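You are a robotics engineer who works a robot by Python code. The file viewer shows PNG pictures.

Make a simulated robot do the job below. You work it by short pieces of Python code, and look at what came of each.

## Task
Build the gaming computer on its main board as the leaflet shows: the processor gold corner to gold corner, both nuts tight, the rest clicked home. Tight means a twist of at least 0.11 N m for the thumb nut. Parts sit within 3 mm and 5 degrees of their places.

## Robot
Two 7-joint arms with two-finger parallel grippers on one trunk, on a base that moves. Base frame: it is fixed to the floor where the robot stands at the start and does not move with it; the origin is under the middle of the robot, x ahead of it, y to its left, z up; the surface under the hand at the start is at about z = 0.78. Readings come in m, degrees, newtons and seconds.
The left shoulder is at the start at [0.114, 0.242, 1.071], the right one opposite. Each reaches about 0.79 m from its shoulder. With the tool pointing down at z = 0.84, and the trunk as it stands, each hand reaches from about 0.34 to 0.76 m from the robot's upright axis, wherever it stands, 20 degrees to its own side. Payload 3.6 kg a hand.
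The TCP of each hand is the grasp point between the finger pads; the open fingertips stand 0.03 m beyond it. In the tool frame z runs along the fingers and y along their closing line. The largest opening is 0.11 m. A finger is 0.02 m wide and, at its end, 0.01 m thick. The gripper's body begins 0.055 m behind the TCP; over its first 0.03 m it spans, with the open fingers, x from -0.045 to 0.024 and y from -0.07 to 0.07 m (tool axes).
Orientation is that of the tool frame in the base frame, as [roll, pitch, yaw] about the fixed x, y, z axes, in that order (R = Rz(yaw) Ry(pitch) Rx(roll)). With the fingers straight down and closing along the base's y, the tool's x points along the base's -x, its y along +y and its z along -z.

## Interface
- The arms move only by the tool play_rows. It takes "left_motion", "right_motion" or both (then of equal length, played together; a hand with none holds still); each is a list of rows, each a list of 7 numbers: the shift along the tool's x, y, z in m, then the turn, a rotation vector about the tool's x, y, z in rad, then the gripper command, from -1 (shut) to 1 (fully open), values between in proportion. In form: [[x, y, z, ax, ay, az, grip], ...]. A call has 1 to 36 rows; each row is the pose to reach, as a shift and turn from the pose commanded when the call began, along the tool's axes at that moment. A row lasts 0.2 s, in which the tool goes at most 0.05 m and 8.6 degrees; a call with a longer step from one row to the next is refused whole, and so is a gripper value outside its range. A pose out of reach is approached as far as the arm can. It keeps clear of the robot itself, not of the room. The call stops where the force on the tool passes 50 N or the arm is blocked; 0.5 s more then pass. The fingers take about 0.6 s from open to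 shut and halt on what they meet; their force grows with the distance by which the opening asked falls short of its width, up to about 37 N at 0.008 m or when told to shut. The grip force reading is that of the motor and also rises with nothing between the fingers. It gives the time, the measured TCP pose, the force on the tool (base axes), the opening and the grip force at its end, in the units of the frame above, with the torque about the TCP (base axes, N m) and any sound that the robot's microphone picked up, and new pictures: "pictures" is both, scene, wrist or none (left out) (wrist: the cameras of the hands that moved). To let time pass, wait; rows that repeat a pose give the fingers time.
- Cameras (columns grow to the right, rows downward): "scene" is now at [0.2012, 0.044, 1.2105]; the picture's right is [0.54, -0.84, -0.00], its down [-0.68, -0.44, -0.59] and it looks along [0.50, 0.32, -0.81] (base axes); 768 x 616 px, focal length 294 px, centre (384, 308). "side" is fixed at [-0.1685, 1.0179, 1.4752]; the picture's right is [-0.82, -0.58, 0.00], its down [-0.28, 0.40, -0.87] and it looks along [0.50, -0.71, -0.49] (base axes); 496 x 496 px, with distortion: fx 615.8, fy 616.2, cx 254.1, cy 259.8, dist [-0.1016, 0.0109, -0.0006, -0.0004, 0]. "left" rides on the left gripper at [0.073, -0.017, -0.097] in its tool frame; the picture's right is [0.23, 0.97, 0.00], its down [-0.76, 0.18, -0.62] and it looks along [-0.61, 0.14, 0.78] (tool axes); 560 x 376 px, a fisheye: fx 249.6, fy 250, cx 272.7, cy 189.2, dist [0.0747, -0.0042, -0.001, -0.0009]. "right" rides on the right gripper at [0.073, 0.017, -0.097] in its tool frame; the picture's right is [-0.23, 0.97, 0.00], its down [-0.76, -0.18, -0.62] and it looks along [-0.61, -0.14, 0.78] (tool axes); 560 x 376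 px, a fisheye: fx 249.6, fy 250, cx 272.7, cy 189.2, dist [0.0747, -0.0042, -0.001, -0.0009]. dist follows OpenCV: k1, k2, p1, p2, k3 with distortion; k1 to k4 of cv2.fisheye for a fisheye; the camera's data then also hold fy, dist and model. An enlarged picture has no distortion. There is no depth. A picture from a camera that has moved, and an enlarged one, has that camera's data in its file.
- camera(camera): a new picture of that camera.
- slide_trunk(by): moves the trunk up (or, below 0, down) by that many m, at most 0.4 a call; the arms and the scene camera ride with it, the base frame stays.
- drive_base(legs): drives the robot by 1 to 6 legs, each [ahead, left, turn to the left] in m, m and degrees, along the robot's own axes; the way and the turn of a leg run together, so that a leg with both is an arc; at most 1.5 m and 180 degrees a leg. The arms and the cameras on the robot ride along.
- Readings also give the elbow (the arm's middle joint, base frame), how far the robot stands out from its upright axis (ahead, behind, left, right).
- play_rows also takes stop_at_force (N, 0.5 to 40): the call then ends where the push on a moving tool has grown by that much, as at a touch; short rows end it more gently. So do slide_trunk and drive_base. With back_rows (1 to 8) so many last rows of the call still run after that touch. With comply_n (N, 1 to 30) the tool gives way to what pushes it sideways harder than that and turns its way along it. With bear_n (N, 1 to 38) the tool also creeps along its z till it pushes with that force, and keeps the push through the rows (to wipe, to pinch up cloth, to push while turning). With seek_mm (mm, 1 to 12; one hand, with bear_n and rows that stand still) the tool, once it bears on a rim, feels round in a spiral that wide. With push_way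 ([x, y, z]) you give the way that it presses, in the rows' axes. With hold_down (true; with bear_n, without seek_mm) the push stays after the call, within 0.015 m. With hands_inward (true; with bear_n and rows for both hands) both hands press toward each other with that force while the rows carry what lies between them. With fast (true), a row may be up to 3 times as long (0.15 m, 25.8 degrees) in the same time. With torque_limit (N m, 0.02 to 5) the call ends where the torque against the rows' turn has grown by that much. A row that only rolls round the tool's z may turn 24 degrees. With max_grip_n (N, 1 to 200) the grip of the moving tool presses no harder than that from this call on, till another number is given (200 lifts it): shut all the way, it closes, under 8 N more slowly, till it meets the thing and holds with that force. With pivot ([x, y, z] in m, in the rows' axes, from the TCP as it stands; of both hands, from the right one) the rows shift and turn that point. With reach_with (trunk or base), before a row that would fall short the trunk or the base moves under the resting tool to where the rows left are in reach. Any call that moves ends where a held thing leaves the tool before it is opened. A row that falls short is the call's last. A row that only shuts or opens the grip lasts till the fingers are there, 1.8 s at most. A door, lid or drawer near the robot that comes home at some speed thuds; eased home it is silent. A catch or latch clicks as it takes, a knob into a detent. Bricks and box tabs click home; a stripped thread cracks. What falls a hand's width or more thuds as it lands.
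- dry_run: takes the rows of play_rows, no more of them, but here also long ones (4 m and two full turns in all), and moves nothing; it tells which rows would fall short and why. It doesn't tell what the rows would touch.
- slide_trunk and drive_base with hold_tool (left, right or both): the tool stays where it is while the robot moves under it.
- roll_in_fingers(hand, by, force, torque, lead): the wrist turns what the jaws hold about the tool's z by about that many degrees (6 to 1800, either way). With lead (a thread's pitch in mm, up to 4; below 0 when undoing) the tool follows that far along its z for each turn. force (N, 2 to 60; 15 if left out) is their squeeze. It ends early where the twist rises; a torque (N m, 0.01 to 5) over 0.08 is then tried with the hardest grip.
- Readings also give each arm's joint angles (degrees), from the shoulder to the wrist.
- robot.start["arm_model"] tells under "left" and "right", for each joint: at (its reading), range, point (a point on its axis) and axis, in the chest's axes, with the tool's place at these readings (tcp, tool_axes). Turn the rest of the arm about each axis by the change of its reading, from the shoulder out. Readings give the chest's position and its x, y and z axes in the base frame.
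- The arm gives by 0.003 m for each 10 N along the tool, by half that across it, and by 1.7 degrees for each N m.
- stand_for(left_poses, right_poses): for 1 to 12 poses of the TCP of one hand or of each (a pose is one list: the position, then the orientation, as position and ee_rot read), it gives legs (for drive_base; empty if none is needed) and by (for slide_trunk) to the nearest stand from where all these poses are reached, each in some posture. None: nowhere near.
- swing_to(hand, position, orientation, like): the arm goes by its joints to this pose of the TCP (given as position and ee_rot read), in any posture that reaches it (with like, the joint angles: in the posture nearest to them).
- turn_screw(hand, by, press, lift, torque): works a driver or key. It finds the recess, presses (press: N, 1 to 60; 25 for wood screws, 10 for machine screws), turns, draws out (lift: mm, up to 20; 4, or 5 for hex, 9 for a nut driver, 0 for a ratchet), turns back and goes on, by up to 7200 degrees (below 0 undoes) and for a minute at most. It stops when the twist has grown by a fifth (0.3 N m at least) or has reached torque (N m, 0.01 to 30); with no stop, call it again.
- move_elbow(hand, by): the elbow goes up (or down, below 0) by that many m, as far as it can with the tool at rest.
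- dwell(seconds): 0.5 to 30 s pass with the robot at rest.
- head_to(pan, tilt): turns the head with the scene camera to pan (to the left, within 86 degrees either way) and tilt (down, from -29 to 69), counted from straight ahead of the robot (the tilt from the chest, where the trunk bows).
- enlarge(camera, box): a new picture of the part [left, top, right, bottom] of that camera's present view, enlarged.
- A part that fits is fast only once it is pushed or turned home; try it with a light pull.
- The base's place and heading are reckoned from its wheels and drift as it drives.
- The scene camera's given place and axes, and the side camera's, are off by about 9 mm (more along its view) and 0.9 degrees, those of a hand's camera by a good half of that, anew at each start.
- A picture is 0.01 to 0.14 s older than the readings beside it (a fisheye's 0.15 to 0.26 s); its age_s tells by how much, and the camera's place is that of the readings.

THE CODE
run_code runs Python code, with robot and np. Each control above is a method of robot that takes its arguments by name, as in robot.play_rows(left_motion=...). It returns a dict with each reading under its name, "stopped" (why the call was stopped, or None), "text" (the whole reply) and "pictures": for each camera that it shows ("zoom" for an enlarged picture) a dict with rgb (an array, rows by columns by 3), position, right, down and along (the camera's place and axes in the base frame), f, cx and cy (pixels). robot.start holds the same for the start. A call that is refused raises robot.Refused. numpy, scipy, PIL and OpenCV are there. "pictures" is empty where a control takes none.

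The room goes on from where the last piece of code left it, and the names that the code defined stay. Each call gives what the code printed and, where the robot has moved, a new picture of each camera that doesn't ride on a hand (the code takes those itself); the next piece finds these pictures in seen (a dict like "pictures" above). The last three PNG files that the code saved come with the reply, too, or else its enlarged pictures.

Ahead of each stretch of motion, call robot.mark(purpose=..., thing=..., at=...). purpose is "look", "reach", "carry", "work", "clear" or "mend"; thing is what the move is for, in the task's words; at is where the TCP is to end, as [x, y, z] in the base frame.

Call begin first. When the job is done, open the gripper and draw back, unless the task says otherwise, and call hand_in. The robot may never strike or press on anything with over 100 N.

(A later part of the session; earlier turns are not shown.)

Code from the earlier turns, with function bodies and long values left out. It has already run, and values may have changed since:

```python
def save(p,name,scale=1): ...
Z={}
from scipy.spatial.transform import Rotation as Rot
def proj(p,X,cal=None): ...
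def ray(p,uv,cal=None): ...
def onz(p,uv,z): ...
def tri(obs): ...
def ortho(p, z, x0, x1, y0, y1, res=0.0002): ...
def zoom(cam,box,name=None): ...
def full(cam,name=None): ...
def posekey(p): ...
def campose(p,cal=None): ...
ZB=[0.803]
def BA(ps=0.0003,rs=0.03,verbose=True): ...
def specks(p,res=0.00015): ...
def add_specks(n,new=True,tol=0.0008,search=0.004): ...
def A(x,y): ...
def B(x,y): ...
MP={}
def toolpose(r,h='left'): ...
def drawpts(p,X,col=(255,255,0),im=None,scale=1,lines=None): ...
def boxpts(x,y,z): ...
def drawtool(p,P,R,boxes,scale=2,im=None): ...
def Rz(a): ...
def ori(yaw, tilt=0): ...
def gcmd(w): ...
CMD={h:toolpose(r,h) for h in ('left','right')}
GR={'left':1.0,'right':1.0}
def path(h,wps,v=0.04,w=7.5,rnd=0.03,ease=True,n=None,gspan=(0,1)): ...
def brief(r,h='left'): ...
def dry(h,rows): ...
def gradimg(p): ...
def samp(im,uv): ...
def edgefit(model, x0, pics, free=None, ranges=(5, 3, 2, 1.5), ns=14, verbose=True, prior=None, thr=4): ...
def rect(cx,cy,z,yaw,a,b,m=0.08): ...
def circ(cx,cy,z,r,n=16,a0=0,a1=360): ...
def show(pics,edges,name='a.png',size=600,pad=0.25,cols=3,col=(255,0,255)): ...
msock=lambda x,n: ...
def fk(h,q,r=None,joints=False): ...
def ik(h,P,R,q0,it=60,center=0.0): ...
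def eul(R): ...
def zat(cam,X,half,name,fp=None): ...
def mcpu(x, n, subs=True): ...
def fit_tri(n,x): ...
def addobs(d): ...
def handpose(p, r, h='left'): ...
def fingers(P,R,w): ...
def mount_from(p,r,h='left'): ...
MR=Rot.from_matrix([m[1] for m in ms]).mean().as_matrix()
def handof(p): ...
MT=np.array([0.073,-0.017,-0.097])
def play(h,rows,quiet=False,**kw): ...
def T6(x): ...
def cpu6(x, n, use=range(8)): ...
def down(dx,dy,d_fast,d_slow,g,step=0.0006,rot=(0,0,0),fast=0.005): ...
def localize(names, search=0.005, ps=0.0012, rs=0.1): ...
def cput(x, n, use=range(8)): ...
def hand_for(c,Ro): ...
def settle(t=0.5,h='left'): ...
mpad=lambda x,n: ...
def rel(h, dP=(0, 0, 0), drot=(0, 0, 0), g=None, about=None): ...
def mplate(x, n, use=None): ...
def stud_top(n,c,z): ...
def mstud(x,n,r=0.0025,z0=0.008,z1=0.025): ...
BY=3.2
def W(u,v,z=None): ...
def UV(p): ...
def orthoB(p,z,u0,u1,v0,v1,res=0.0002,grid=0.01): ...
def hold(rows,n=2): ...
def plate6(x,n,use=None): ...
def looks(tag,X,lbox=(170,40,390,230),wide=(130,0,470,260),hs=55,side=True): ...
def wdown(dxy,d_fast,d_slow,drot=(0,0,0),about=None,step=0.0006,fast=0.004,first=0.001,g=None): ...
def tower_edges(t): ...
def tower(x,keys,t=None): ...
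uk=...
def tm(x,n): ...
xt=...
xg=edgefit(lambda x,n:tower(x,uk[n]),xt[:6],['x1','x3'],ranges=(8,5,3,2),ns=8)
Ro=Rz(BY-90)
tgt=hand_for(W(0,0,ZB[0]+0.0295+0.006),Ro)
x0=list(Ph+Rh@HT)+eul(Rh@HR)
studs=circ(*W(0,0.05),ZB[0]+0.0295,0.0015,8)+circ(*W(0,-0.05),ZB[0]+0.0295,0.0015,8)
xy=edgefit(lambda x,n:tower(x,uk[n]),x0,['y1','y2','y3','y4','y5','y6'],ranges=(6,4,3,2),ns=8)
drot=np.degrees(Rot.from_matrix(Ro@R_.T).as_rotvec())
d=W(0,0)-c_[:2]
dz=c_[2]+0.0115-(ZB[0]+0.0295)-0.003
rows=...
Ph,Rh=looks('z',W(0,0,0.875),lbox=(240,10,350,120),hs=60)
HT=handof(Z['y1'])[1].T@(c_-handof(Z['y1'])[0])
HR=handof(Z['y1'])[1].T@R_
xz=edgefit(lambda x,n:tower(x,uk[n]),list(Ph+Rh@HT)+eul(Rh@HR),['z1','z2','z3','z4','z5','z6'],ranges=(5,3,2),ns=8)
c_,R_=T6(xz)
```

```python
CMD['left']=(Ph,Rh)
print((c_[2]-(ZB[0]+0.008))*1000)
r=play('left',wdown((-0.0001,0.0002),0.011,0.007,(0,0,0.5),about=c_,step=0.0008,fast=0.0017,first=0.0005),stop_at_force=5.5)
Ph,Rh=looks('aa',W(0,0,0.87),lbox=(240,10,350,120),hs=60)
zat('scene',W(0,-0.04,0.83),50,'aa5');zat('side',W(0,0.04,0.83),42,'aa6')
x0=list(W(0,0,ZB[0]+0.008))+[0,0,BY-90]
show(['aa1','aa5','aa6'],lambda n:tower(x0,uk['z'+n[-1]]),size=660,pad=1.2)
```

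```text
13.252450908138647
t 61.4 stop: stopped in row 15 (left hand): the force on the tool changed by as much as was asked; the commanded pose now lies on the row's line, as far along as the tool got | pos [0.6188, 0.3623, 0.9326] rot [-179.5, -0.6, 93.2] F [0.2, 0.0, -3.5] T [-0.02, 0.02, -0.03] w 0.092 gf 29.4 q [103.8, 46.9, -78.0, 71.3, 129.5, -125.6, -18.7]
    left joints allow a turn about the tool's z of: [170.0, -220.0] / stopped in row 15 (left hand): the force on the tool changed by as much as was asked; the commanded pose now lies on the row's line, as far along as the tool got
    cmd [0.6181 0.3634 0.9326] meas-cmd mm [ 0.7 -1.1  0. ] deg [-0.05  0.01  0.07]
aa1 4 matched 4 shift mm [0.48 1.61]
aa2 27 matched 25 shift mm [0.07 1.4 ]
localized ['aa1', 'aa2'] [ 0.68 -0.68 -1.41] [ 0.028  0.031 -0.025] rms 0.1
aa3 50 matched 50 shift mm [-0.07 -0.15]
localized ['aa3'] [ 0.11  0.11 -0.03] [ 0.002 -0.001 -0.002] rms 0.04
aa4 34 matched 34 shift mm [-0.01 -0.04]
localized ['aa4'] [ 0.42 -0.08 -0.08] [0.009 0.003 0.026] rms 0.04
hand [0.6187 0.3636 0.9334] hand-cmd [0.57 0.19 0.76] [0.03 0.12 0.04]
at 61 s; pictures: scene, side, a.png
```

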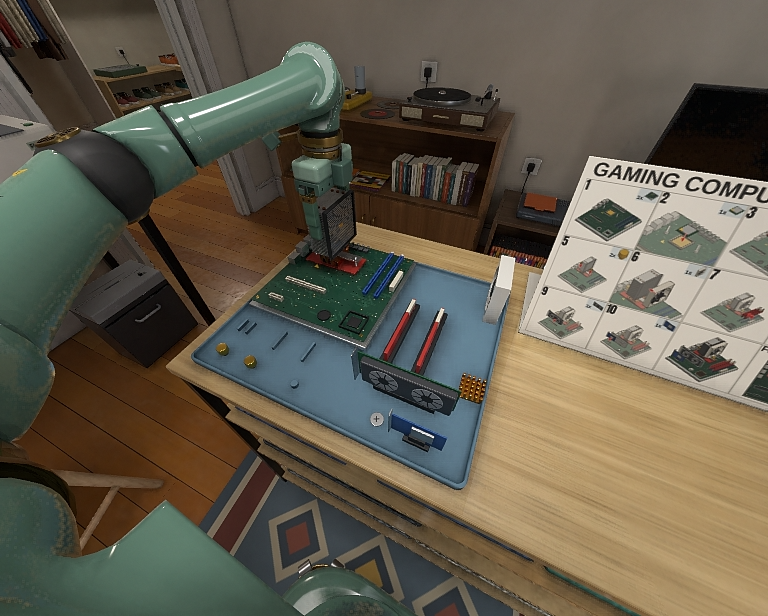

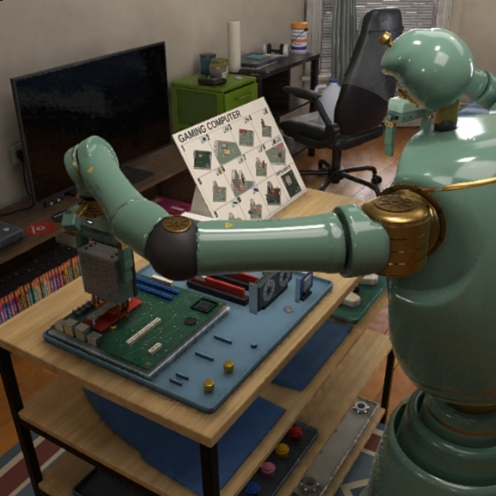

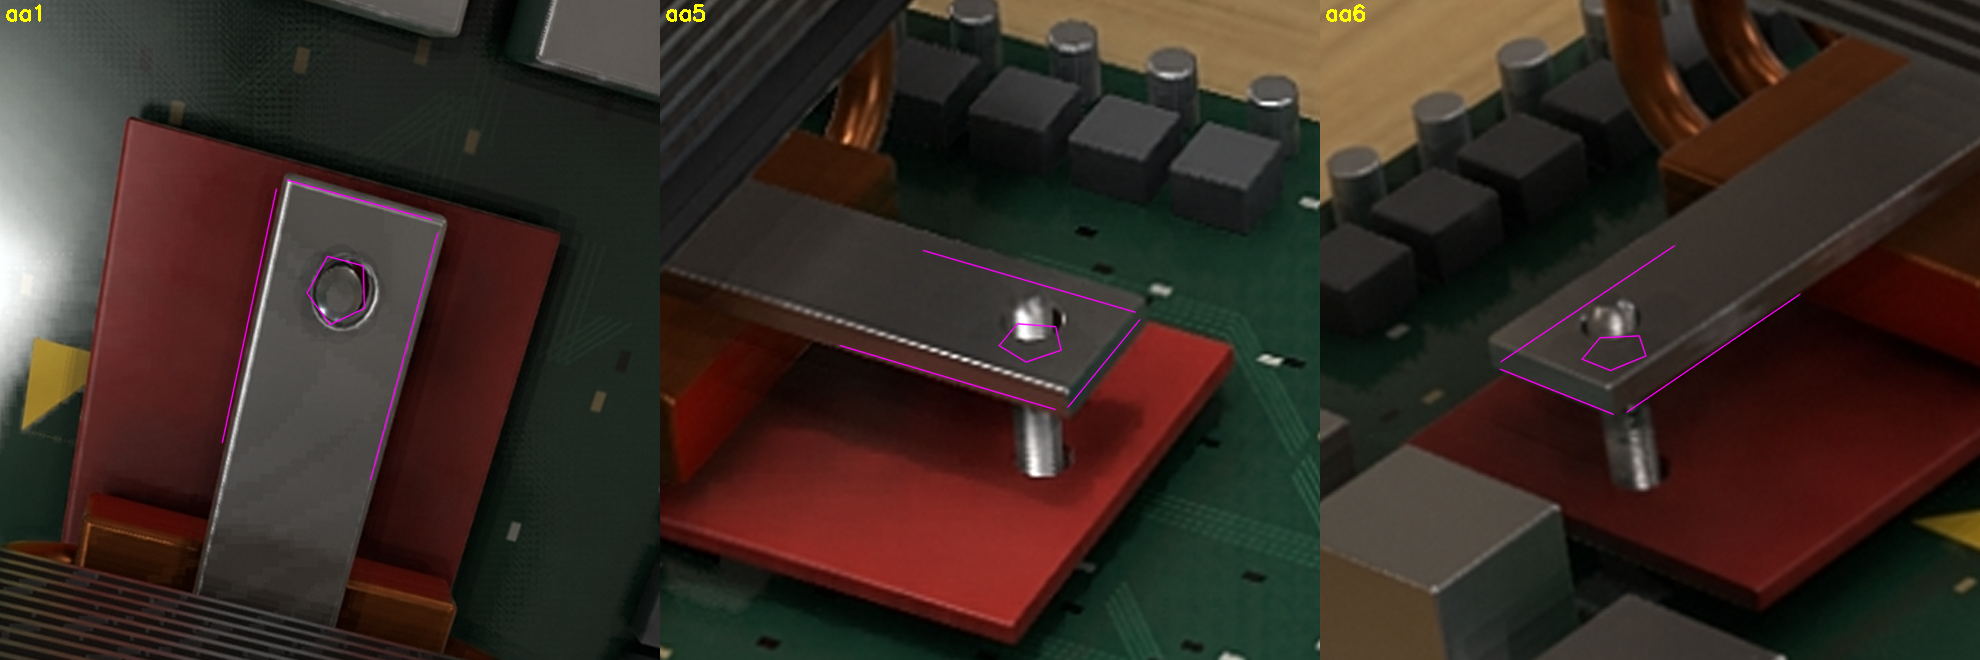

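```python
r=play('left',[rel('left',(0,0,-d)) for d in(0.0015,0.003,0.0043,0.005,0.0053,0.0053,0.0053)])
Ph,Rh=looks('ab',W(0,0,0.87),lbox=(240,10,350,120),hs=60)
zat('scene',W(0,-0.04,0.83),50,'ab5');zat('side',W(0,0.04,0.83),42,'ab6')
show(['ab1','ab5','ab6'],lambda n:tower(x0,uk['z'+n[-1]]),size=500,pad=1.2)
zat('scene',Ph+[0,0,0.08],70,'ab7');zat('side',Ph+[0,0,0.08],70,'ab8')
HB=[((-.024,.024),(-.06,.06),(-.095,-.055)),((-.045,-.024),(-.03,.03),(-.095,-.055))]
save(drawtool(Z['ab7'],Ph,Rh,HB,scale=2),'b.png');save(drawtool(Z['ab8'],Ph,Rh,HB,scale=2),'c.png')
```

```text
t 62.8 stop: None | pos [0.6176, 0.3637, 0.9303] rot [-179.7, -0.4, 93.2] F [-0.7, -0.1, 2.8] T [0.02, -0.09, -0.02] w 0.092 gf 29.5 q [103.4, 47.2, -77.8, 71.9, 128.9, -125.0, -18.9]
    left joints allow a turn about the tool's z of: [170.0, -220.0] / left_mean force: [0.05, 0.73, 3.09]
    cmd [0.6181 0.3634 0.9273] meas-cmd mm [-0.5  0.3  3. ] deg [-0.24 -0.2   0.06]
ab1 4 matched 4 shift mm [ 0.61 -0.55]
ab2 25 matched 24 shift mm [ 0.85 -0.58]
localized ['ab1', 'ab2'] [0.24 0.41 0.74] [-0.007  0.088 -0.027] rms 0.1
ab3 51 matched 50 shift mm [ 0.09 -0.04]
localized ['ab3'] [ 0.07  0.01 -0.07] [ 0.004  0.002 -0.002] rms 0.05
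ab4 34 matched 34 shift mm [-0. -0.]
localized ['ab4'] [ 0.43 -0.07 -0.08] [0.009 0.003 0.028] rms 0.04
hand [0.6177 0.3631 0.9318] hand-cmd [-0.47 -0.3   4.49] [-0.01 -0.17  0.04]
at 63 s; pictures: scene, side, a.png, b.png, c.png
```

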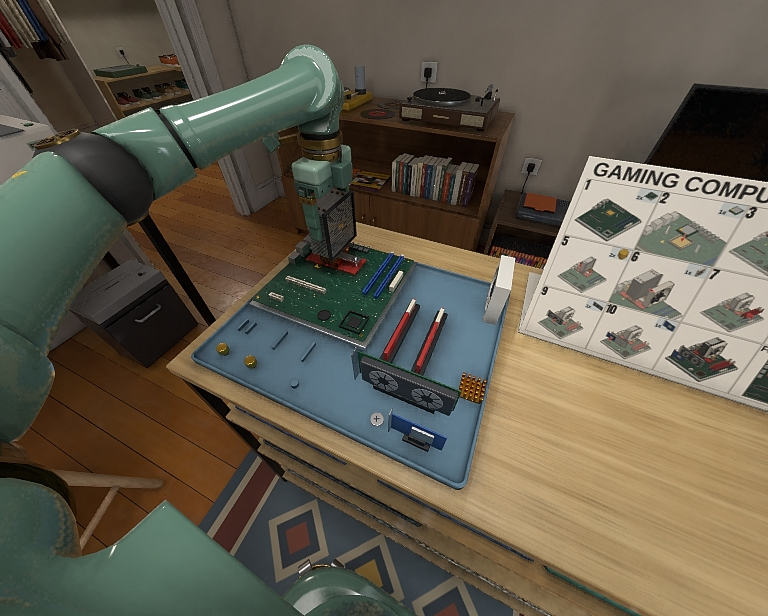

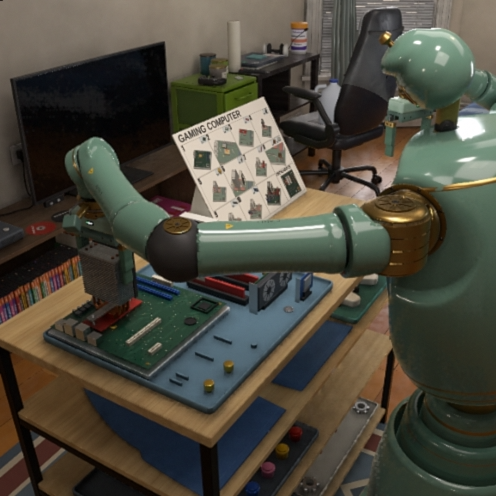

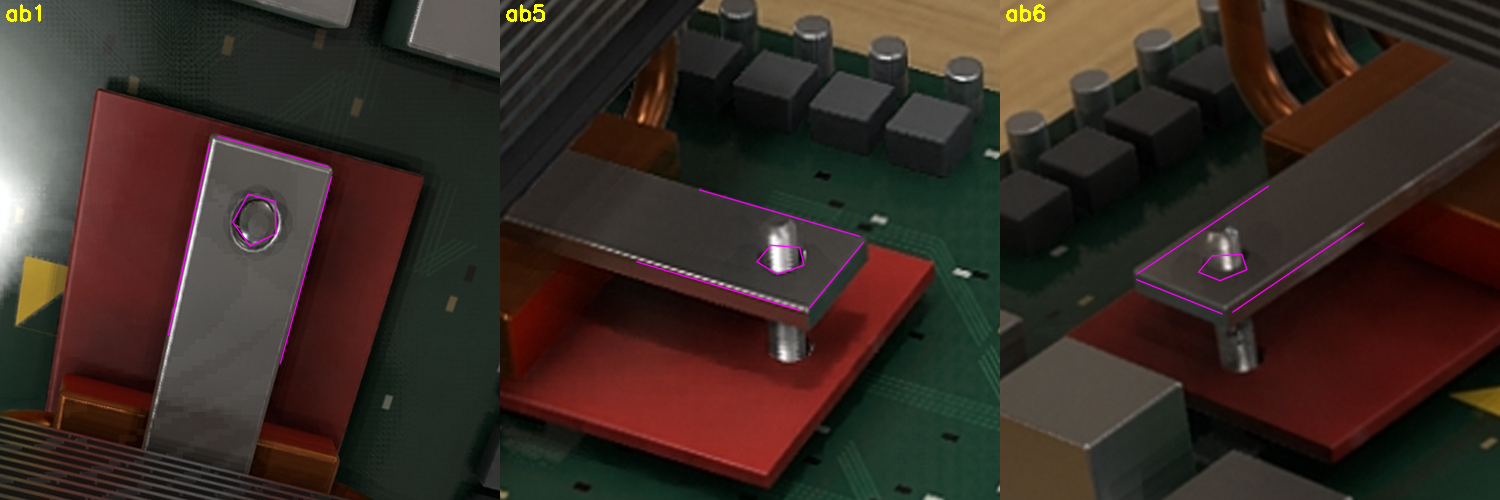

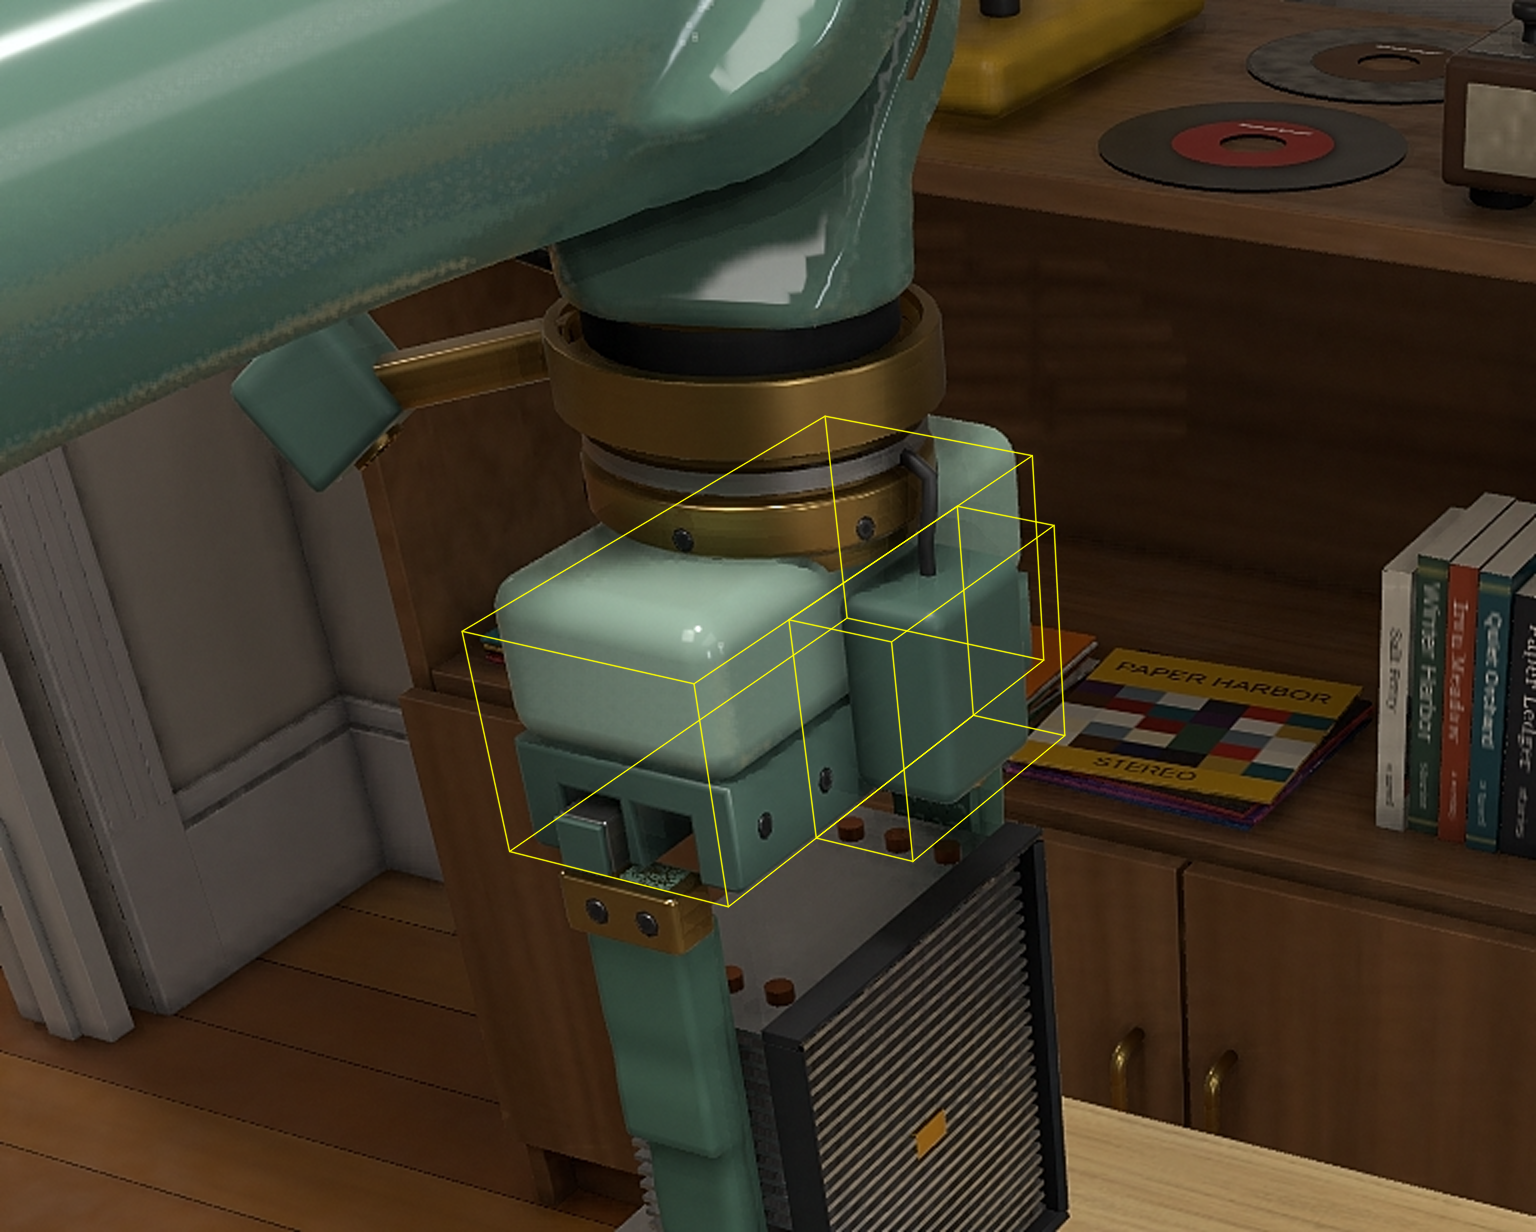

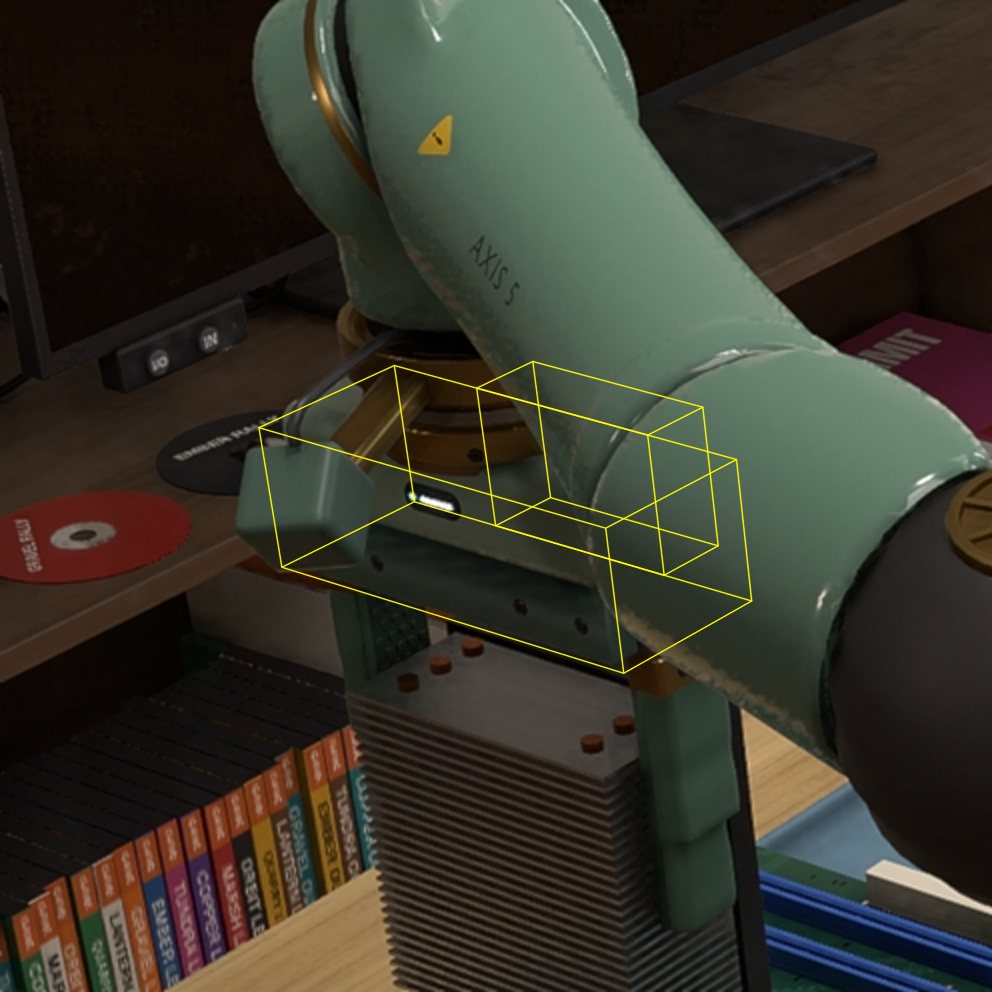

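```python
def T(o):
    X,e=tri([(Z[n],uv) for n,uv in o.items()]);return np.round(np.r_[UV(X),X[2]-ZB[0]]*1000,1),np.round(e*1000,1)
print('io1 near-right',T({'b1':(217,178),'s6':B(1439,708),'La':(465,309)}),'near-left',T({'b1':(184,166),'s6':B(1360,762),'La':(517,288)}),'far right',T({'b1':(243,155),'s6':B(1338,665)}))
print('io2',T({'b1':(251,132),'s6':B(1291,607)}),T({'b1':(278,109),'s6':B(1191,567)}))
print('io3',T({'b1':(289,99),'s6':B(1153,551)}),T({'b1':(311,78),'s6':B(1056,512)}))
print('atx',T({'b1':(657,338),'s8':B(1631,227)}),T({'b1':(640,331),'s8':B(1603,251)}),T({'b1':(711,265),'s8':B(1403,151)}))
def mnut(x,n):
    # x,y,top z,r,body height,neck r
    o=campose(Z[n])[0];d=o[:2]-np.array(x[:2]);d/=np.linalg.norm(d);t=np.array([-d[1],d[0]]);a=np.degrees(np.arctan2(d[1],d[0]))
    E=[(np.r_[x[:2]+s*x[3]*t,x[2]-0.0015],np.r_[x[:2]+s*x[3]*t,x[2]-x[4]+0.0015]) for s in(1,-1)]
    return E+circ(x[0],x[1],x[2]-0.0004,x[3]-0.0003,4,a+100,a+260)+circ(x[0],x[1],x[2]-x[4],x[3]-0.0003,4,a-70,a+70)
NUT={}
for k in('nut1','nut2'):
    NUT[k]=edgefit(mnut,list(MP[k])+[0.009,0.013],['b4','t3','s4','c5'],ranges=(4,3,2),ns=6)
show(['b4','t3','s4','c5','q1','q4'],lambda n:mnut(NUT['nut2'],n)+circ(*NUT['nut2'][:2],0.7885,0.0045,8),size=450,pad=0.4)
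```

```text
io1 near-right (array([-41.6,  73.9,  15.8]), array([1.8, 3.2, 4.8])) near-left (array([-46.1,  90.9,  16.1]), array([0.9, 0.4, 1.2])) far right (array([-23.6,  73.5,  15.4]), array([0.1, 0.1]))
io2 (array([-15.2,  73.5,  23.1]), array([0.1, 0.1])) (array([ 6.5, 73.5, 23. ]), array([0.1, 0.1]))
io3 (array([15.2, 73.3, 23.1]), array([0.2, 0.2])) (array([35.4, 74.2, 23.6]), array([0.2, 0.2]))
atx (array([ -35.7, -148.9,   11.7]), array([0.7, 0.7])) (array([ -35.5, -140.8,   11.3]), array([0.3, 0.3])) (array([  17.1, -149.7,   11.8]), array([0.1, 0.1]))
fit [0.3426 0.4097 0.8072 0.0087 0.0126] {'b4': (60, 0.34), 't3': (60, 0.38), 's4': (60, 0.34), 'c5': (60, 0.27)}
fit [0.3459 0.3498 0.8072 0.0088 0.0125] {'b4': (60, 0.33), 't3': (60, 0.42), 's4': (60, 0.29), 'c5': (60, 0.31)}
at 63 s; pictures: a.png
```

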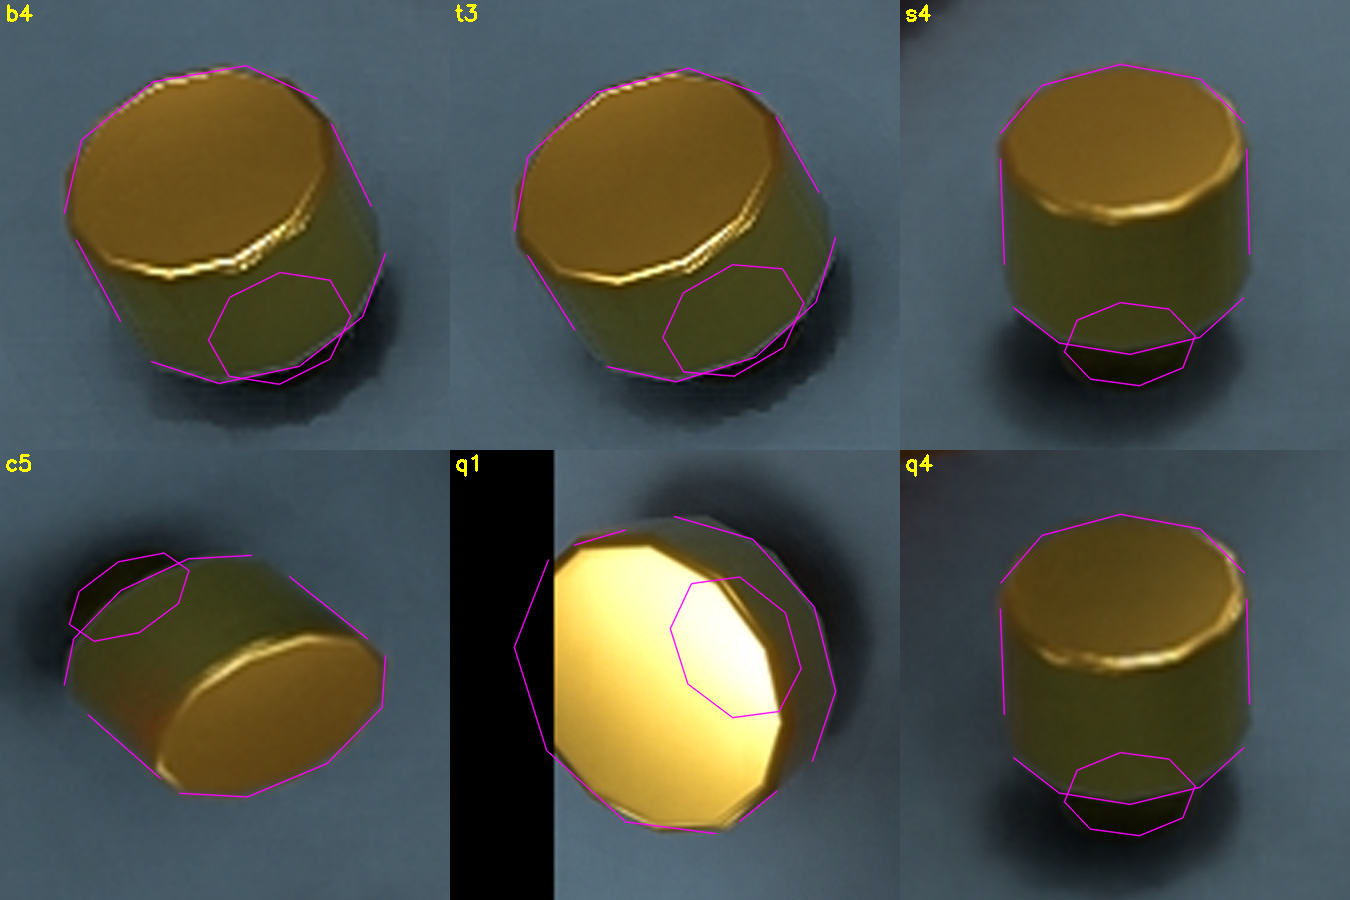

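```python
def boxsurf(b,step=0.004):
    ax=[np.linspace(lo,hi,max(2,int(np.ceil((hi-lo)/step))+1)) for lo,hi in [sorted(a) for a in b]]
    G=np.stack(np.meshgrid(*ax,indexing='ij'),-1);m=np.zeros(G.shape[:3],bool);m[[0,-1]]=1;m[:,[0,-1]]=1;m[:,:,[0,-1]]=1
    return G[m]
_hc={}
def handpts(w):
    w=round(w,4)
    if w not in _hc:
        parts={'body':boxsurf(((-.024,.024),(-.06,.06),(-.097,-.055))),'motor':boxsurf(((-.045,-.024),(-.02,.02),(-.097,-.055)))}
        parts['tips']=np.vstack([boxsurf(((-.01,.01),(s*w/2,s*(w/2+.0105)),(0,.03)),0.002) for s in(1,-1)])
        parts['fingers']=np.vstack([boxsurf(((-.014,.014),(s*w/2,s*(w/2+.0155)),(-.045,0.0)),0.003) for s in(1,-1)]+[boxsurf(((-.017,.017),(s*w/2,s*(w/2+.0165)),(-.055,-0.043)),0.003) for s in(1,-1)])
        an=np.linspace(0,2*np.pi,48,endpoint=False)
        parts['wrist']=np.array([[0.043*np.cos(a),0.043*np.sin(a),z] for a in an for z in np.arange(-0.2,-0.096,0.008)])
        parts['cam']=np.vstack([MT+boxsurf(((-.017,.017),(-.017,.017),(-.032,0.003)))@MR.T,boxsurf(((.04,.075),(-.022,0),(-.135,-.112)))])
        _hc[w]=parts
    return _hc[w]
def obox(u,v,z): # board-frame box, mm
    c=W((u[0]+u[1])/2000,(v[0]+v[1])/2000,ZB[0]+(z[0]+z[1])/2000);return (c,Rz(BY),np.abs([u[1]-u[0],v[1]-v[0],z[1]-z[0]])/2000)
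def wbox(c,yaw,size): return (np.array(c,float),Rz(yaw),np.array(size)/2)
OB={'board':obox((-172,82),(-157,97),(-24,0)),'fins':obox((-46.2,46.2),(-21,21.3),(46,142)),'collar':obox((-49,49),(-27.2,-18),(43.5,142.5)),'bar':obox((-9,9),(-59,59),(19,23.3)),'plate':obox((-26,26),(-60,60),(0,8)),'pipes':obox((-38,38),(-20,20),(8,47)),
'io':obox((-16,68),(73,92),(0,23.5)),'io1':obox((-46,-23),(73,92),(0,16)),'vrm':obox((44,66),(-45,42),(0,10)),'slots':obox((-63,80),(-129,-96),(0,8)),'atx':obox((-36,18),(-150,-140),(0,12)),
'tray':wbox((0.52,0.23,0.7785),3.2,(0.44,0.48,0.02)),'gpu':wbox((0.411,0.107,0.827),3.2,(0.022,0.157,0.078)),'wifi':wbox((0.358,0.06,0.82),3.2,(0.012,0.084,0.066)),'fan':wbox((0.6677,0.0295,0.834),6.2,(0.092,0.025,0.092)),
'ram1':wbox((0.516,0.159,0.807),3.2,(0.145,0.018,0.038)),'ram2':wbox((0.519,0.104,0.807),3.2,(0.145,0.018,0.038)),'nut1':wbox((0.3426,0.4097,0.798),0,(0.018,0.018,0.019)),'nut2':wbox((0.3459,0.3498,0.798),0,(0.018,0.018,0.019))}
def sdist(X,b):
    q=np.abs((X-b[0])@b[1])-b[2];return np.linalg.norm(np.maximum(q,0),axis=1)+np.minimum(q.max(1),0)
def clear(P,R,w,skip=(),extra=None,top=1):
    out=[];parts=dict(handpts(w))
    if extra is not None: parts['held']=extra
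    for pn,pp in parts.items():
        X=P+pp@R.T
        for on,b in OB.items():
            if on in skip or (pn,on) in skip: continue
            out.append((round(float(sdist(X,b).min())*1000,1),pn,on))
    out.sort();return out[0] if top==1 else out[:top]
def nutpose(c,alpha,tau,case,dl=0.006):
    R=ori(alpha+180,tau) if case=='A' else ori(alpha,-tau)
    return np.array(c)-R[:,2]*(0.03-dl),R
qnow=np.array(r['left_joint angles'])
for side,s,als in(('L',1,range(40,191,15)),('R',-1,range(-190,-39,15))):
  for tau in(45,55):
    for case in 'AB':
        line=[]
        for al in als:
            P,R=nutpose(W(0,s*0.05,ZB[0]+0.0365),al+BY,tau,case)
            cl=clear(P,R,0.024,skip=[('tips','bar')])
            best=None
            for q7 in(-120,0,120):
                q,e,el=ik('left',P,R,list(qnow[:6])+[q7],it=40,center=0.2)
                if e<1e-3 and (best is None or abs(q[6])<abs(best[6])): best=q
            line.append('%d:%s(%.0f)'%(al,'--' if best is None else 'q4=%d,q6=%d,q7=%d'%(best[3],best[5],best[6]),cl[0]))
        print(side,tau,case,' '.join(line))
```

```text
L 45 A 40:--(4) 55:--(7) 70:--(11) 85:--(14) 100:q4=49,q6=-121,q7=-42(13) 115:q4=67,q6=-98,q7=-35(9) 130:q4=81,q6=-73,q7=-27(6) 145:q4=93,q6=-53,q7=-10(3) 160:q4=102,q6=-47,q7=21(2) 175:q4=108,q6=-56,q7=55(-4) 190:q4=111,q6=-72,q7=81(-16)
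L 45 B 40:--(4) 55:--(7) 70:--(11) 85:--(14) 100:q4=49,q6=-114,q7=132(13) 115:q4=67,q6=-87,q7=136(9) 130:q4=81,q6=-62,q7=144(6) 145:q4=93,q6=-45,q7=165(3) 160:q4=102,q6=-46,q7=-158(2) 175:q4=108,q6=-55,q7=-124(-4) 190:q4=111,q6=-71,q7=-97(-16)
L 55 A 40:--(5) 55:--(7) 70:--(10) 85:--(13) 100:q4=40,q6=-128,q7=-44(12) 115:q4=64,q6=-100,q7=-41(9) 130:q4=80,q6=-68,q7=-38(6) 145:q4=94,q6=-37,q7=-26(4) 160:q4=104,q6=-27,q7=21(2) 175:q4=112,q6=-42,q7=66(2) 190:q4=115,q6=-65,q7=90(-7)
L 55 B 40:--(5) 55:--(7) 70:--(10) 85:--(13) 100:q4=41,q6=-119,q7=129(12) 115:q4=64,q6=-91,q7=133(9) 130:q4=80,q6=-59,q7=134(6) 145:q4=94,q6=-31,q7=147(4) 160:q4=104,q6=-25,q7=-156(2) 175:q4=112,q6=-42,q7=-111(2) 190:q4=115,q6=-65,q7=-87(-7)
R 45 A -190:q4=114,q6=-67,q7=65(-16) -175:q4=116,q6=-84,q7=90(-4) -160:q4=114,q6=-102,q7=113(-1) -145:q4=109,q6=-118,q7=135(0) -130:q4=101,q6=-125,q7=157(2) -115:q4=91,q6=-119,q7=170(5) -100:q4=79,q6=-146,q7=-171(9) -85:q4=64,q6=-147,q7=-162(10) -70:q4=46,q6=-151,q7=-155(6) -55:--(3) -40:--(1)
R 45 B -190:q4=114,q6=-66,q7=-112(-16) -175:q4=116,q6=-83,q7=-88(-4) -160:q4=114,q6=-100,q7=-65(-1) -145:q4=109,q6=-115,q7=-42(0) -130:q4=101,q6=-123,q7=-22(2) -115:q4=91,q6=-129,q7=-7(5) -100:q4=79,q6=-130,q7=2(9) -85:q4=64,q6=-135,q7=10(10) -70:q4=46,q6=-143,q7=18(6) -55:--(3) -40:--(1)
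R 55 A -190:q4=118,q6=-57,q7=72(-7) -175:q4=120,q6=-80,q7=95(-4) -160:q4=117,q6=-104,q7=114(-0) -145:q4=112,q6=-127,q7=132(0) -130:q4=102,q6=-142,q7=162(2) -115:--(4) -100:q4=76,q6=-147,q7=-165(9) -85:q4=59,q6=-150,q7=-159(10) -70:q4=33,q6=-158,q7=-155(6) -55:--(2) -40:--(1)
R 55 B -190:q4=118,q6=-55,q7=-103(-7) -175:q4=119,q6=-78,q7=-81(-4) -160:q4=117,q6=-101,q7=-59(-0) -145:q4=112,q6=-120,q7=-36(0) -130:q4=102,q6=-130,q7=-13(2) -115:q4=91,q6=-132,q7=0(4) -100:q4=76,q6=-135,q7=8(9) -85:q4=59,q6=-140,q7=14(10) -70:q4=33,q6=-151,q7=19(6) -55:--(2) -40:--(1)
at 63 s; pictures: none, as the robot has not moved
```

```python
for k,case,als in(('nut2','B',range(-180,-29,15)),('nut1','A',range(45,196,15))):
    for al in als:
        P,R=nutpose(list(NUT[k][:2])+[0.8015],al,45,case,0.005)
        cl=clear(P,R,0.03,skip=[k,('tips','tray')]);best=None
        for q7 in(-100,0,100):
            q,e,el=ik('left',P,R,[95,60,-85,120,115,-100,q7],it=40,center=0.2)
            if e<1e-3 and (best is None or abs(q[6])<abs(best[0][6])): best=(q,el)
        print(k,al,cl,None if best is None else (np.round(best[0]),np.round(best[1],2)))
for al in(-145,-135,-125,-75,-65,-58):
    for zg in(0.0365,0.042):
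        P,R=nutpose(W(0,-0.05,ZB[0]+zg),al+BY,45,'B',0.005);q,e,el=ik('left',P,R,[105,30,-90,80,125,-120,0],it=60,center=0.2)
        print(al,zg,clear(P,R,0.023,skip=[('tips','bar')],top=2),clear(P,R,0.0174,skip=[('tips','bar')]),np.round(q),round(e,4),np.round(el,2))
```

```text
nut2 -180 (20.8, 'fingers', 'tray') None
nut2 -165 (20.8, 'fingers', 'tray') None
nut2 -150 (20.8, 'fingers', 'tray') None
nut2 -135 (20.8, 'fingers', 'tray') None
nut2 -120 (20.8, 'fingers', 'tray') None
nut2 -105 (20.8, 'fingers', 'tray') None
nut2 -90 (20.8, 'fingers', 'tray') (array([ 118.,   44., -135.,  139.,  122., -133.,   56.]), array([0.35, 0.44, 1.11]))
nut2 -75 (20.8, 'fingers', 'tray') (array([ 118.,   45., -132.,  132.,  130., -130.,   59.]), array([0.35, 0.45, 1.11]))
nut2 -60 (20.8, 'fingers', 'tray') (array([ 118.,   46., -130.,  125.,  138., -129.,   62.]), array([0.34, 0.45, 1.1 ]))
nut2 -45 (20.8, 'fingers', 'tray') (array([ 117.,   49., -128.,  118.,  145., -128.,   67.]), array([0.34, 0.46, 1.1 ]))
nut2 -30 (20.8, 'fingers', 'tray') (array([ 115.,   53., -126.,  112.,  151., -128.,   72.]), array([0.32, 0.48, 1.09]))
nut1 45 (20.8, 'fingers', 'tray') (array([  73.,   83.,  -76.,   95.,  164., -122.,  -83.]), array([0.18, 0.55, 1.04]))
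nut1 60 (20.8, 'fingers', 'tray') (array([  69.,   88.,  -75.,   97.,  163., -109.,  -85.]), array([0.15, 0.55, 1.06]))
nut1 75 (20.8, 'fingers', 'tray') (array([ 77.,  95., -86., 100., 162., -94., -85.]), array([0.12, 0.56, 1.07]))
nut1 90 (20.8, 'fingers', 'tray') (array([ 86., 101., -97., 105., 159., -82., -83.]), array([0.08, 0.55, 1.08]))
nut1 105 (20.8, 'fingers', 'tray') (array([  96.,  109., -107.,  112.,  153.,  -70.,  -76.]), array([0.04, 0.55, 1.08]))
nut1 120 (20.8, 'fingers', 'tray') (array([ 100.,  116., -111.,  119.,  144.,  -58.,  -68.]), array([0.  , 0.53, 1.07]))
nut1 135 (20.8, 'fingers', 'tray') (array([  97.,  121., -111.,  126.,  134.,  -42.,  -59.]), array([-0.02,  0.52,  1.08]))
nut1 150 (20.8, 'fingers', 'tray') (array([ 31., 122., -76., 134.,  62.,  19.,  -1.]), array([0.08, 0.52, 1.21]))
nut1 165 (20.8, 'fingers', 'tray') (array([  85.,  125., -112.,  142.,   48.,  -16.,   30.]), array([-0.03,  0.51,  1.12]))
nut1 180 (20.8, 'fingers', 'tray') None
nut1 195 (18.8, 'fingers', 'nut2') None
-145 0.0365 [(0.7, 'tips', 'collar'), (5.1, 'fingers', 'collar')] (2.7, 'tips', 'collar') [  93.   49.  -88.  110.   74. -115.  -42.] 0.0 [0.34 0.46 1.03]
-145 0.042 [(-1.3, 'tips', 'collar'), (4.9, 'tips', 'fins')] (1.0, 'tips', 'collar') [  94.   49.  -88.  110.   75. -115.  -42.] 0.0 [0.34 0.46 1.03]
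-135 0.0365 [(1.9, 'tips', 'collar'), (6.9, 'tips', 'pipes')] (3.4, 'tips', 'collar') [ 100.   44.  -96.  105.   83. -121.  -29.] 0.0 [0.36 0.44 1.05]
-135 0.042 [(-0.3, 'tips', 'collar'), (6.0, 'tips', 'fins')] (1.7, 'tips', 'collar') [ 101.   44.  -96.  105.   84. -121.  -28.] 0.0 [0.36 0.44 1.05]
-125 0.0365 [(3.4, 'tips', 'collar'), (8.7, 'tips', 'pipes')] (4.6, 'tips', 'collar') [ 105.   38. -103.   98.   92. -124.  -17.] 0.0 [0.38 0.41 1.07]
-125 0.042 [(1.5, 'tips', 'collar'), (7.7, 'tips', 'fins')] (3.1, 'tips', 'collar') [ 106.   38. -103.   99.   93. -125.  -17.] 0.0 [0.38 0.41 1.07]
-75 0.0365 [(7.7, 'tips', 'collar'), (14.1, 'tips', 'pipes')] (8.3, 'tips', 'collar') [ 108.   16. -115.   53.  134. -140.   16.] 0.0 [0.42 0.3  1.08]
-75 0.042 [(6.9, 'tips', 'collar'), (13.1, 'tips', 'fins')] (7.6, 'tips', 'collar') [ 109.   16. -116.   53.  135. -140.   16.] 0.0 [0.42 0.3  1.08]
-65 0.0365 [(5.2, 'tips', 'collar'), (11.1, 'tips', 'pipes')] (6.1, 'tips', 'collar') [ 105.   11. -113.   38.  141. -147.   21.] 0.0 [0.43 0.27 1.06]
-65 0.042 [(3.9, 'tips', 'collar'), (10.1, 'tips', 'fins')] (5.1, 'tips', 'collar') [ 106.   11. -114.   39.  142. -147.   21.] 0.0 [0.43 0.27 1.07]
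-58 0.0365 [(3.9, 'tips', 'collar'), (9.3, 'tips', 'pipes')] (5.0, 'tips', 'collar') [ 100.    5. -102.   21.  137. -156.   23.] 0.0 [0.43 0.24 1.04]
-58 0.042 [(2.1, 'tips', 'collar'), (8.4, 'tips', 'fins')] (3.6, 'tips', 'collar') [ 102.    5. -105.   22.  141. -156.   24.] 0.0 [0.43 0.24 1.05]
at 63 s; pictures: none, as the robot has not moved
```

```python
def nutphase(n,x,r=0.0085):
    an=np.radians(np.arange(0,360,1.0));rr=np.arange(r-0.0012,r+0.0012,0.00004)
    X=np.stack([x[0]+np.cos(an)[:,None]*rr,x[1]+np.sin(an)[:,None]*rr,np.full((360,len(rr)),x[2]-0.0003)],-1)
    pr=samp(gradimg(Z[n]),proj(Z[n],X));g=np.linalg.norm(np.diff(pr,axis=1),axis=2)**2;e=(g*rr[:-1]).sum(1)/g.sum(1)
    c=((e-e.mean())*np.exp(-12j*an)).mean()*2
    return (-np.degrees(np.angle(c))/12)%30,abs(c)*1000   # direction of a corner
for k in NUT: print(k,[(n,np.round(nutphase(n,NUT[k]),2)) for n in('Lc','b4','t3','s4','c5')])
save(np.hstack([ortho(Z[n],0.807,NUT[k][0]-0.013,NUT[k][0]+0.013,NUT[k][1]-0.013,NUT[k][1]+0.013,0.00006) for k in NUT for n in('Lc','b4')]),'a.png')
def rowposes(h,rows):
    P0,R0=CMD[h];return [(P0+R0@np.array(x[:3]),R0@Rot.from_rotvec(x[3:6]).as_matrix(),(x[6]+1)*0.055) for x in rows]
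def checkrows(rows,skip=(),extra=None,w=None,sub=2):
    full_=[[0]*6+[GR['left']]]+rows;a=np.array(full_);t=np.arange(1,len(rows)*sub+1)/sub
    I=np.array([np.interp(t,np.arange(len(a)),a[:,k]) for k in range(7)]).T
    res=[(clear(P,R,w or round(w_,3),skip,extra),ti) for (P,R,w_),ti in zip(rowposes('left',I.tolist()),t)]
    res.sort();seen_=set();out=[]
    for c,ti in res:
        if c[1:] not in seen_: seen_.add(c[1:]);out.append((c,float(ti)))
    print(len(rows),'rows; nearest:',out[:4])
```

```text
nut1 [('Lc', array([3.61, 0.09])), ('b4', array([3.23, 0.1 ])), ('t3', array([3.31, 0.09])), ('s4', array([3.59, 0.1 ])), ('c5', array([7.18, 0.05]))]
nut2 [('Lc', array([2.94, 0.11])), ('b4', array([3.3, 0.1])), ('t3', array([3.08, 0.11])), ('s4', array([3.33, 0.1 ])), ('c5', array([4.51, 0.04]))]
at 63 s; pictures: a.png
```

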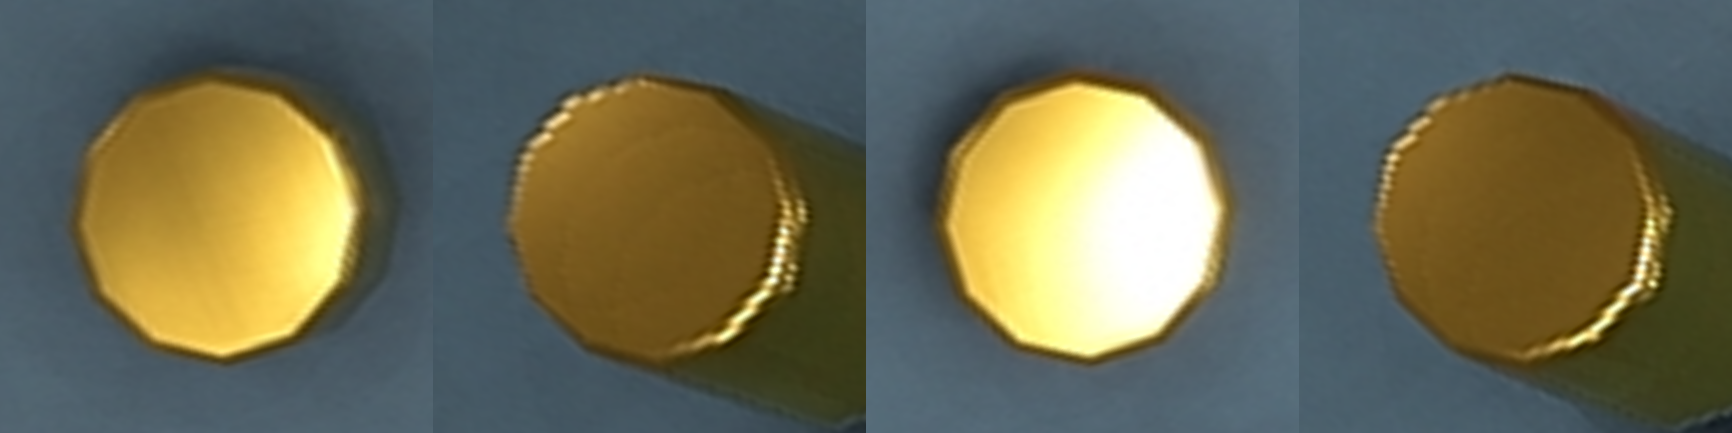

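```python
CMD['left']=(Ph-[0,0,0.003],Rh)
P=CMD['left'][0]
robot.mark(purpose='clear',thing='cooler',at=[P[0],P[1],1.0])
r=play('left',[rel('left',(0,0,0.002),g=1.0),rel('left',(0,0,0.003),g=1.0)],max_grip_n=200)
Pg,Rg=nutpose(list(NUT['nut2'][:2])+[0.8015],-71.8,45,'B',0.005)
robot.mark(purpose='reach',thing='thumb nut',at=Pg.tolist())
rows=hold(path('left',[((P[0],P[1],1.01),None,1.0),((0.50,0.345,1.0),ori(-80,-12),gcmd(0.08)),(Pg+[0.01,-0.004,0.075],Rg,gcmd(0.03)),(Pg+[0,0,0.022],)],v=0.038,rnd=0.03),2)
checkrows(rows);dry('left',rows)
```

```text
t 63.4 stop: None | pos [0.6176, 0.3641, 0.9307] rot [-179.7, -0.4, 93.2] F [-0.3, 0.5, 0.0] T [0.02, -0.01, -0.04] w 0.1101 gf 0.0 q [103.4, 47.1, -77.8, 71.7, 128.9, -125.0, -18.9]
    left joints allow a turn about the tool's z of: [170.0, -220.0]
    cmd [0.6177 0.3631 0.9318] meas-cmd mm [-0.1  1.  -1.1] deg [-0.22 -0.03  0.02]
16 rows; nearest: [((5.7, 'tips', 'fins'), 2.5), ((6.6, 'fingers', 'collar'), 0.5), ((6.8, 'tips', 'nut2'), 14.0), ((20.9, 'tips', 'collar'), 6.5)]
every row is in reach
at 63 s; pictures: scene, side
```

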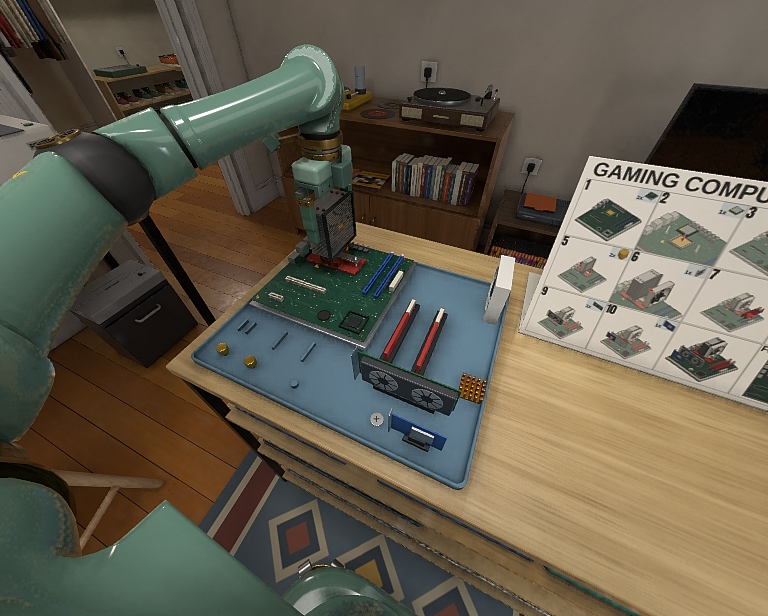

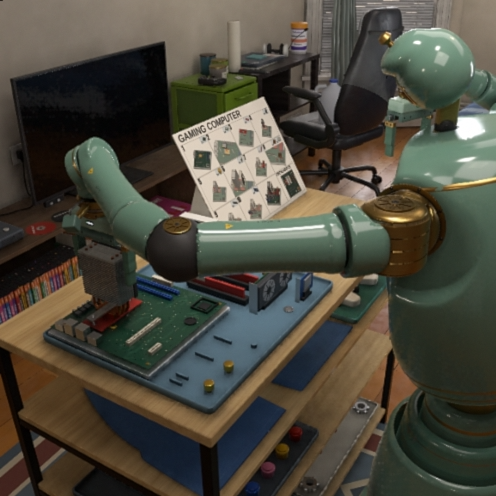

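```python
rows=hold(path('left',[((P[0],P[1],1.03),None,1.0),((0.50,0.345,1.01),ori(-80,-12),gcmd(0.08)),(Pg+[0.01,-0.004,0.075],Rg,gcmd(0.03)),(Pg+[0,0,0.022],)],v=0.038,rnd=0.025),2)
checkrows(rows);r=play('left',rows)
p=full('left','AC0');save(p,'b.png',2)
zoom('left',[205,80,355,200],'ac1');zat('scene',NUT['nut2'][:3],50,'ac3');zat('side',NUT['nut2'][:3],42,'ac4');zat('scene',W(0,-0.02,0.88),60,'ac5');zat('side',W(0,0.02,0.88),55,'ac6')
localize(['ac5']);localize(['ac6'])
Ph,Rh=handof(Z['ac1']);print((Ph-CMD['left'][0])*1000)
show(['ac1','ac3','ac4'],lambda n:mnut(NUT['nut2'],n)+fingers(Ph,Rh,0.03),size=660,pad=0.2)
```

```text
16 rows; nearest: [((6.7, 'fingers', 'collar'), 0.5), ((6.8, 'tips', 'nut2'), 14.0), ((7.9, 'tips', 'fins'), 2.0), ((33.1, 'tips', 'collar'), 7.0)]
t 67.0 stop: None | pos [0.3507, 0.3327, 0.8412] rot [-179.7, -45.0, 108.4] F [-0.7, -0.5, 0.1] T [0.0, 0.04, -0.01] w 0.0298 gf 0.1 q [122.6, 45.1, -132.8, 131.6, 135.6, -129.9, 58.8]
    left joints allow a turn about the tool's z of: [250.0, -120.0] / left_mean force: [-0.07, 0.01, -0.16]
    cmd [0.3515 0.333  0.8412] meas-cmd mm [-0.8 -0.3  0. ] deg [-0.07  0.2   0.41]
ac5 19 matched 18 shift mm [ 0.08 -0.12]
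localized ['ac5'] [ 0.06  0.05 -0.07] [0.004 0.007 0.002] rms 0.05
ac6 30 matched 30 shift mm [0.02 0.03]
localized ['ac6'] [ 0.34 -0.12 -0.07] [0.008 0.005 0.02 ] rms 0.04
[ 0.6225 -0.3896 -0.3641]
at 67 s; pictures: scene, side, b.png, a.png
```

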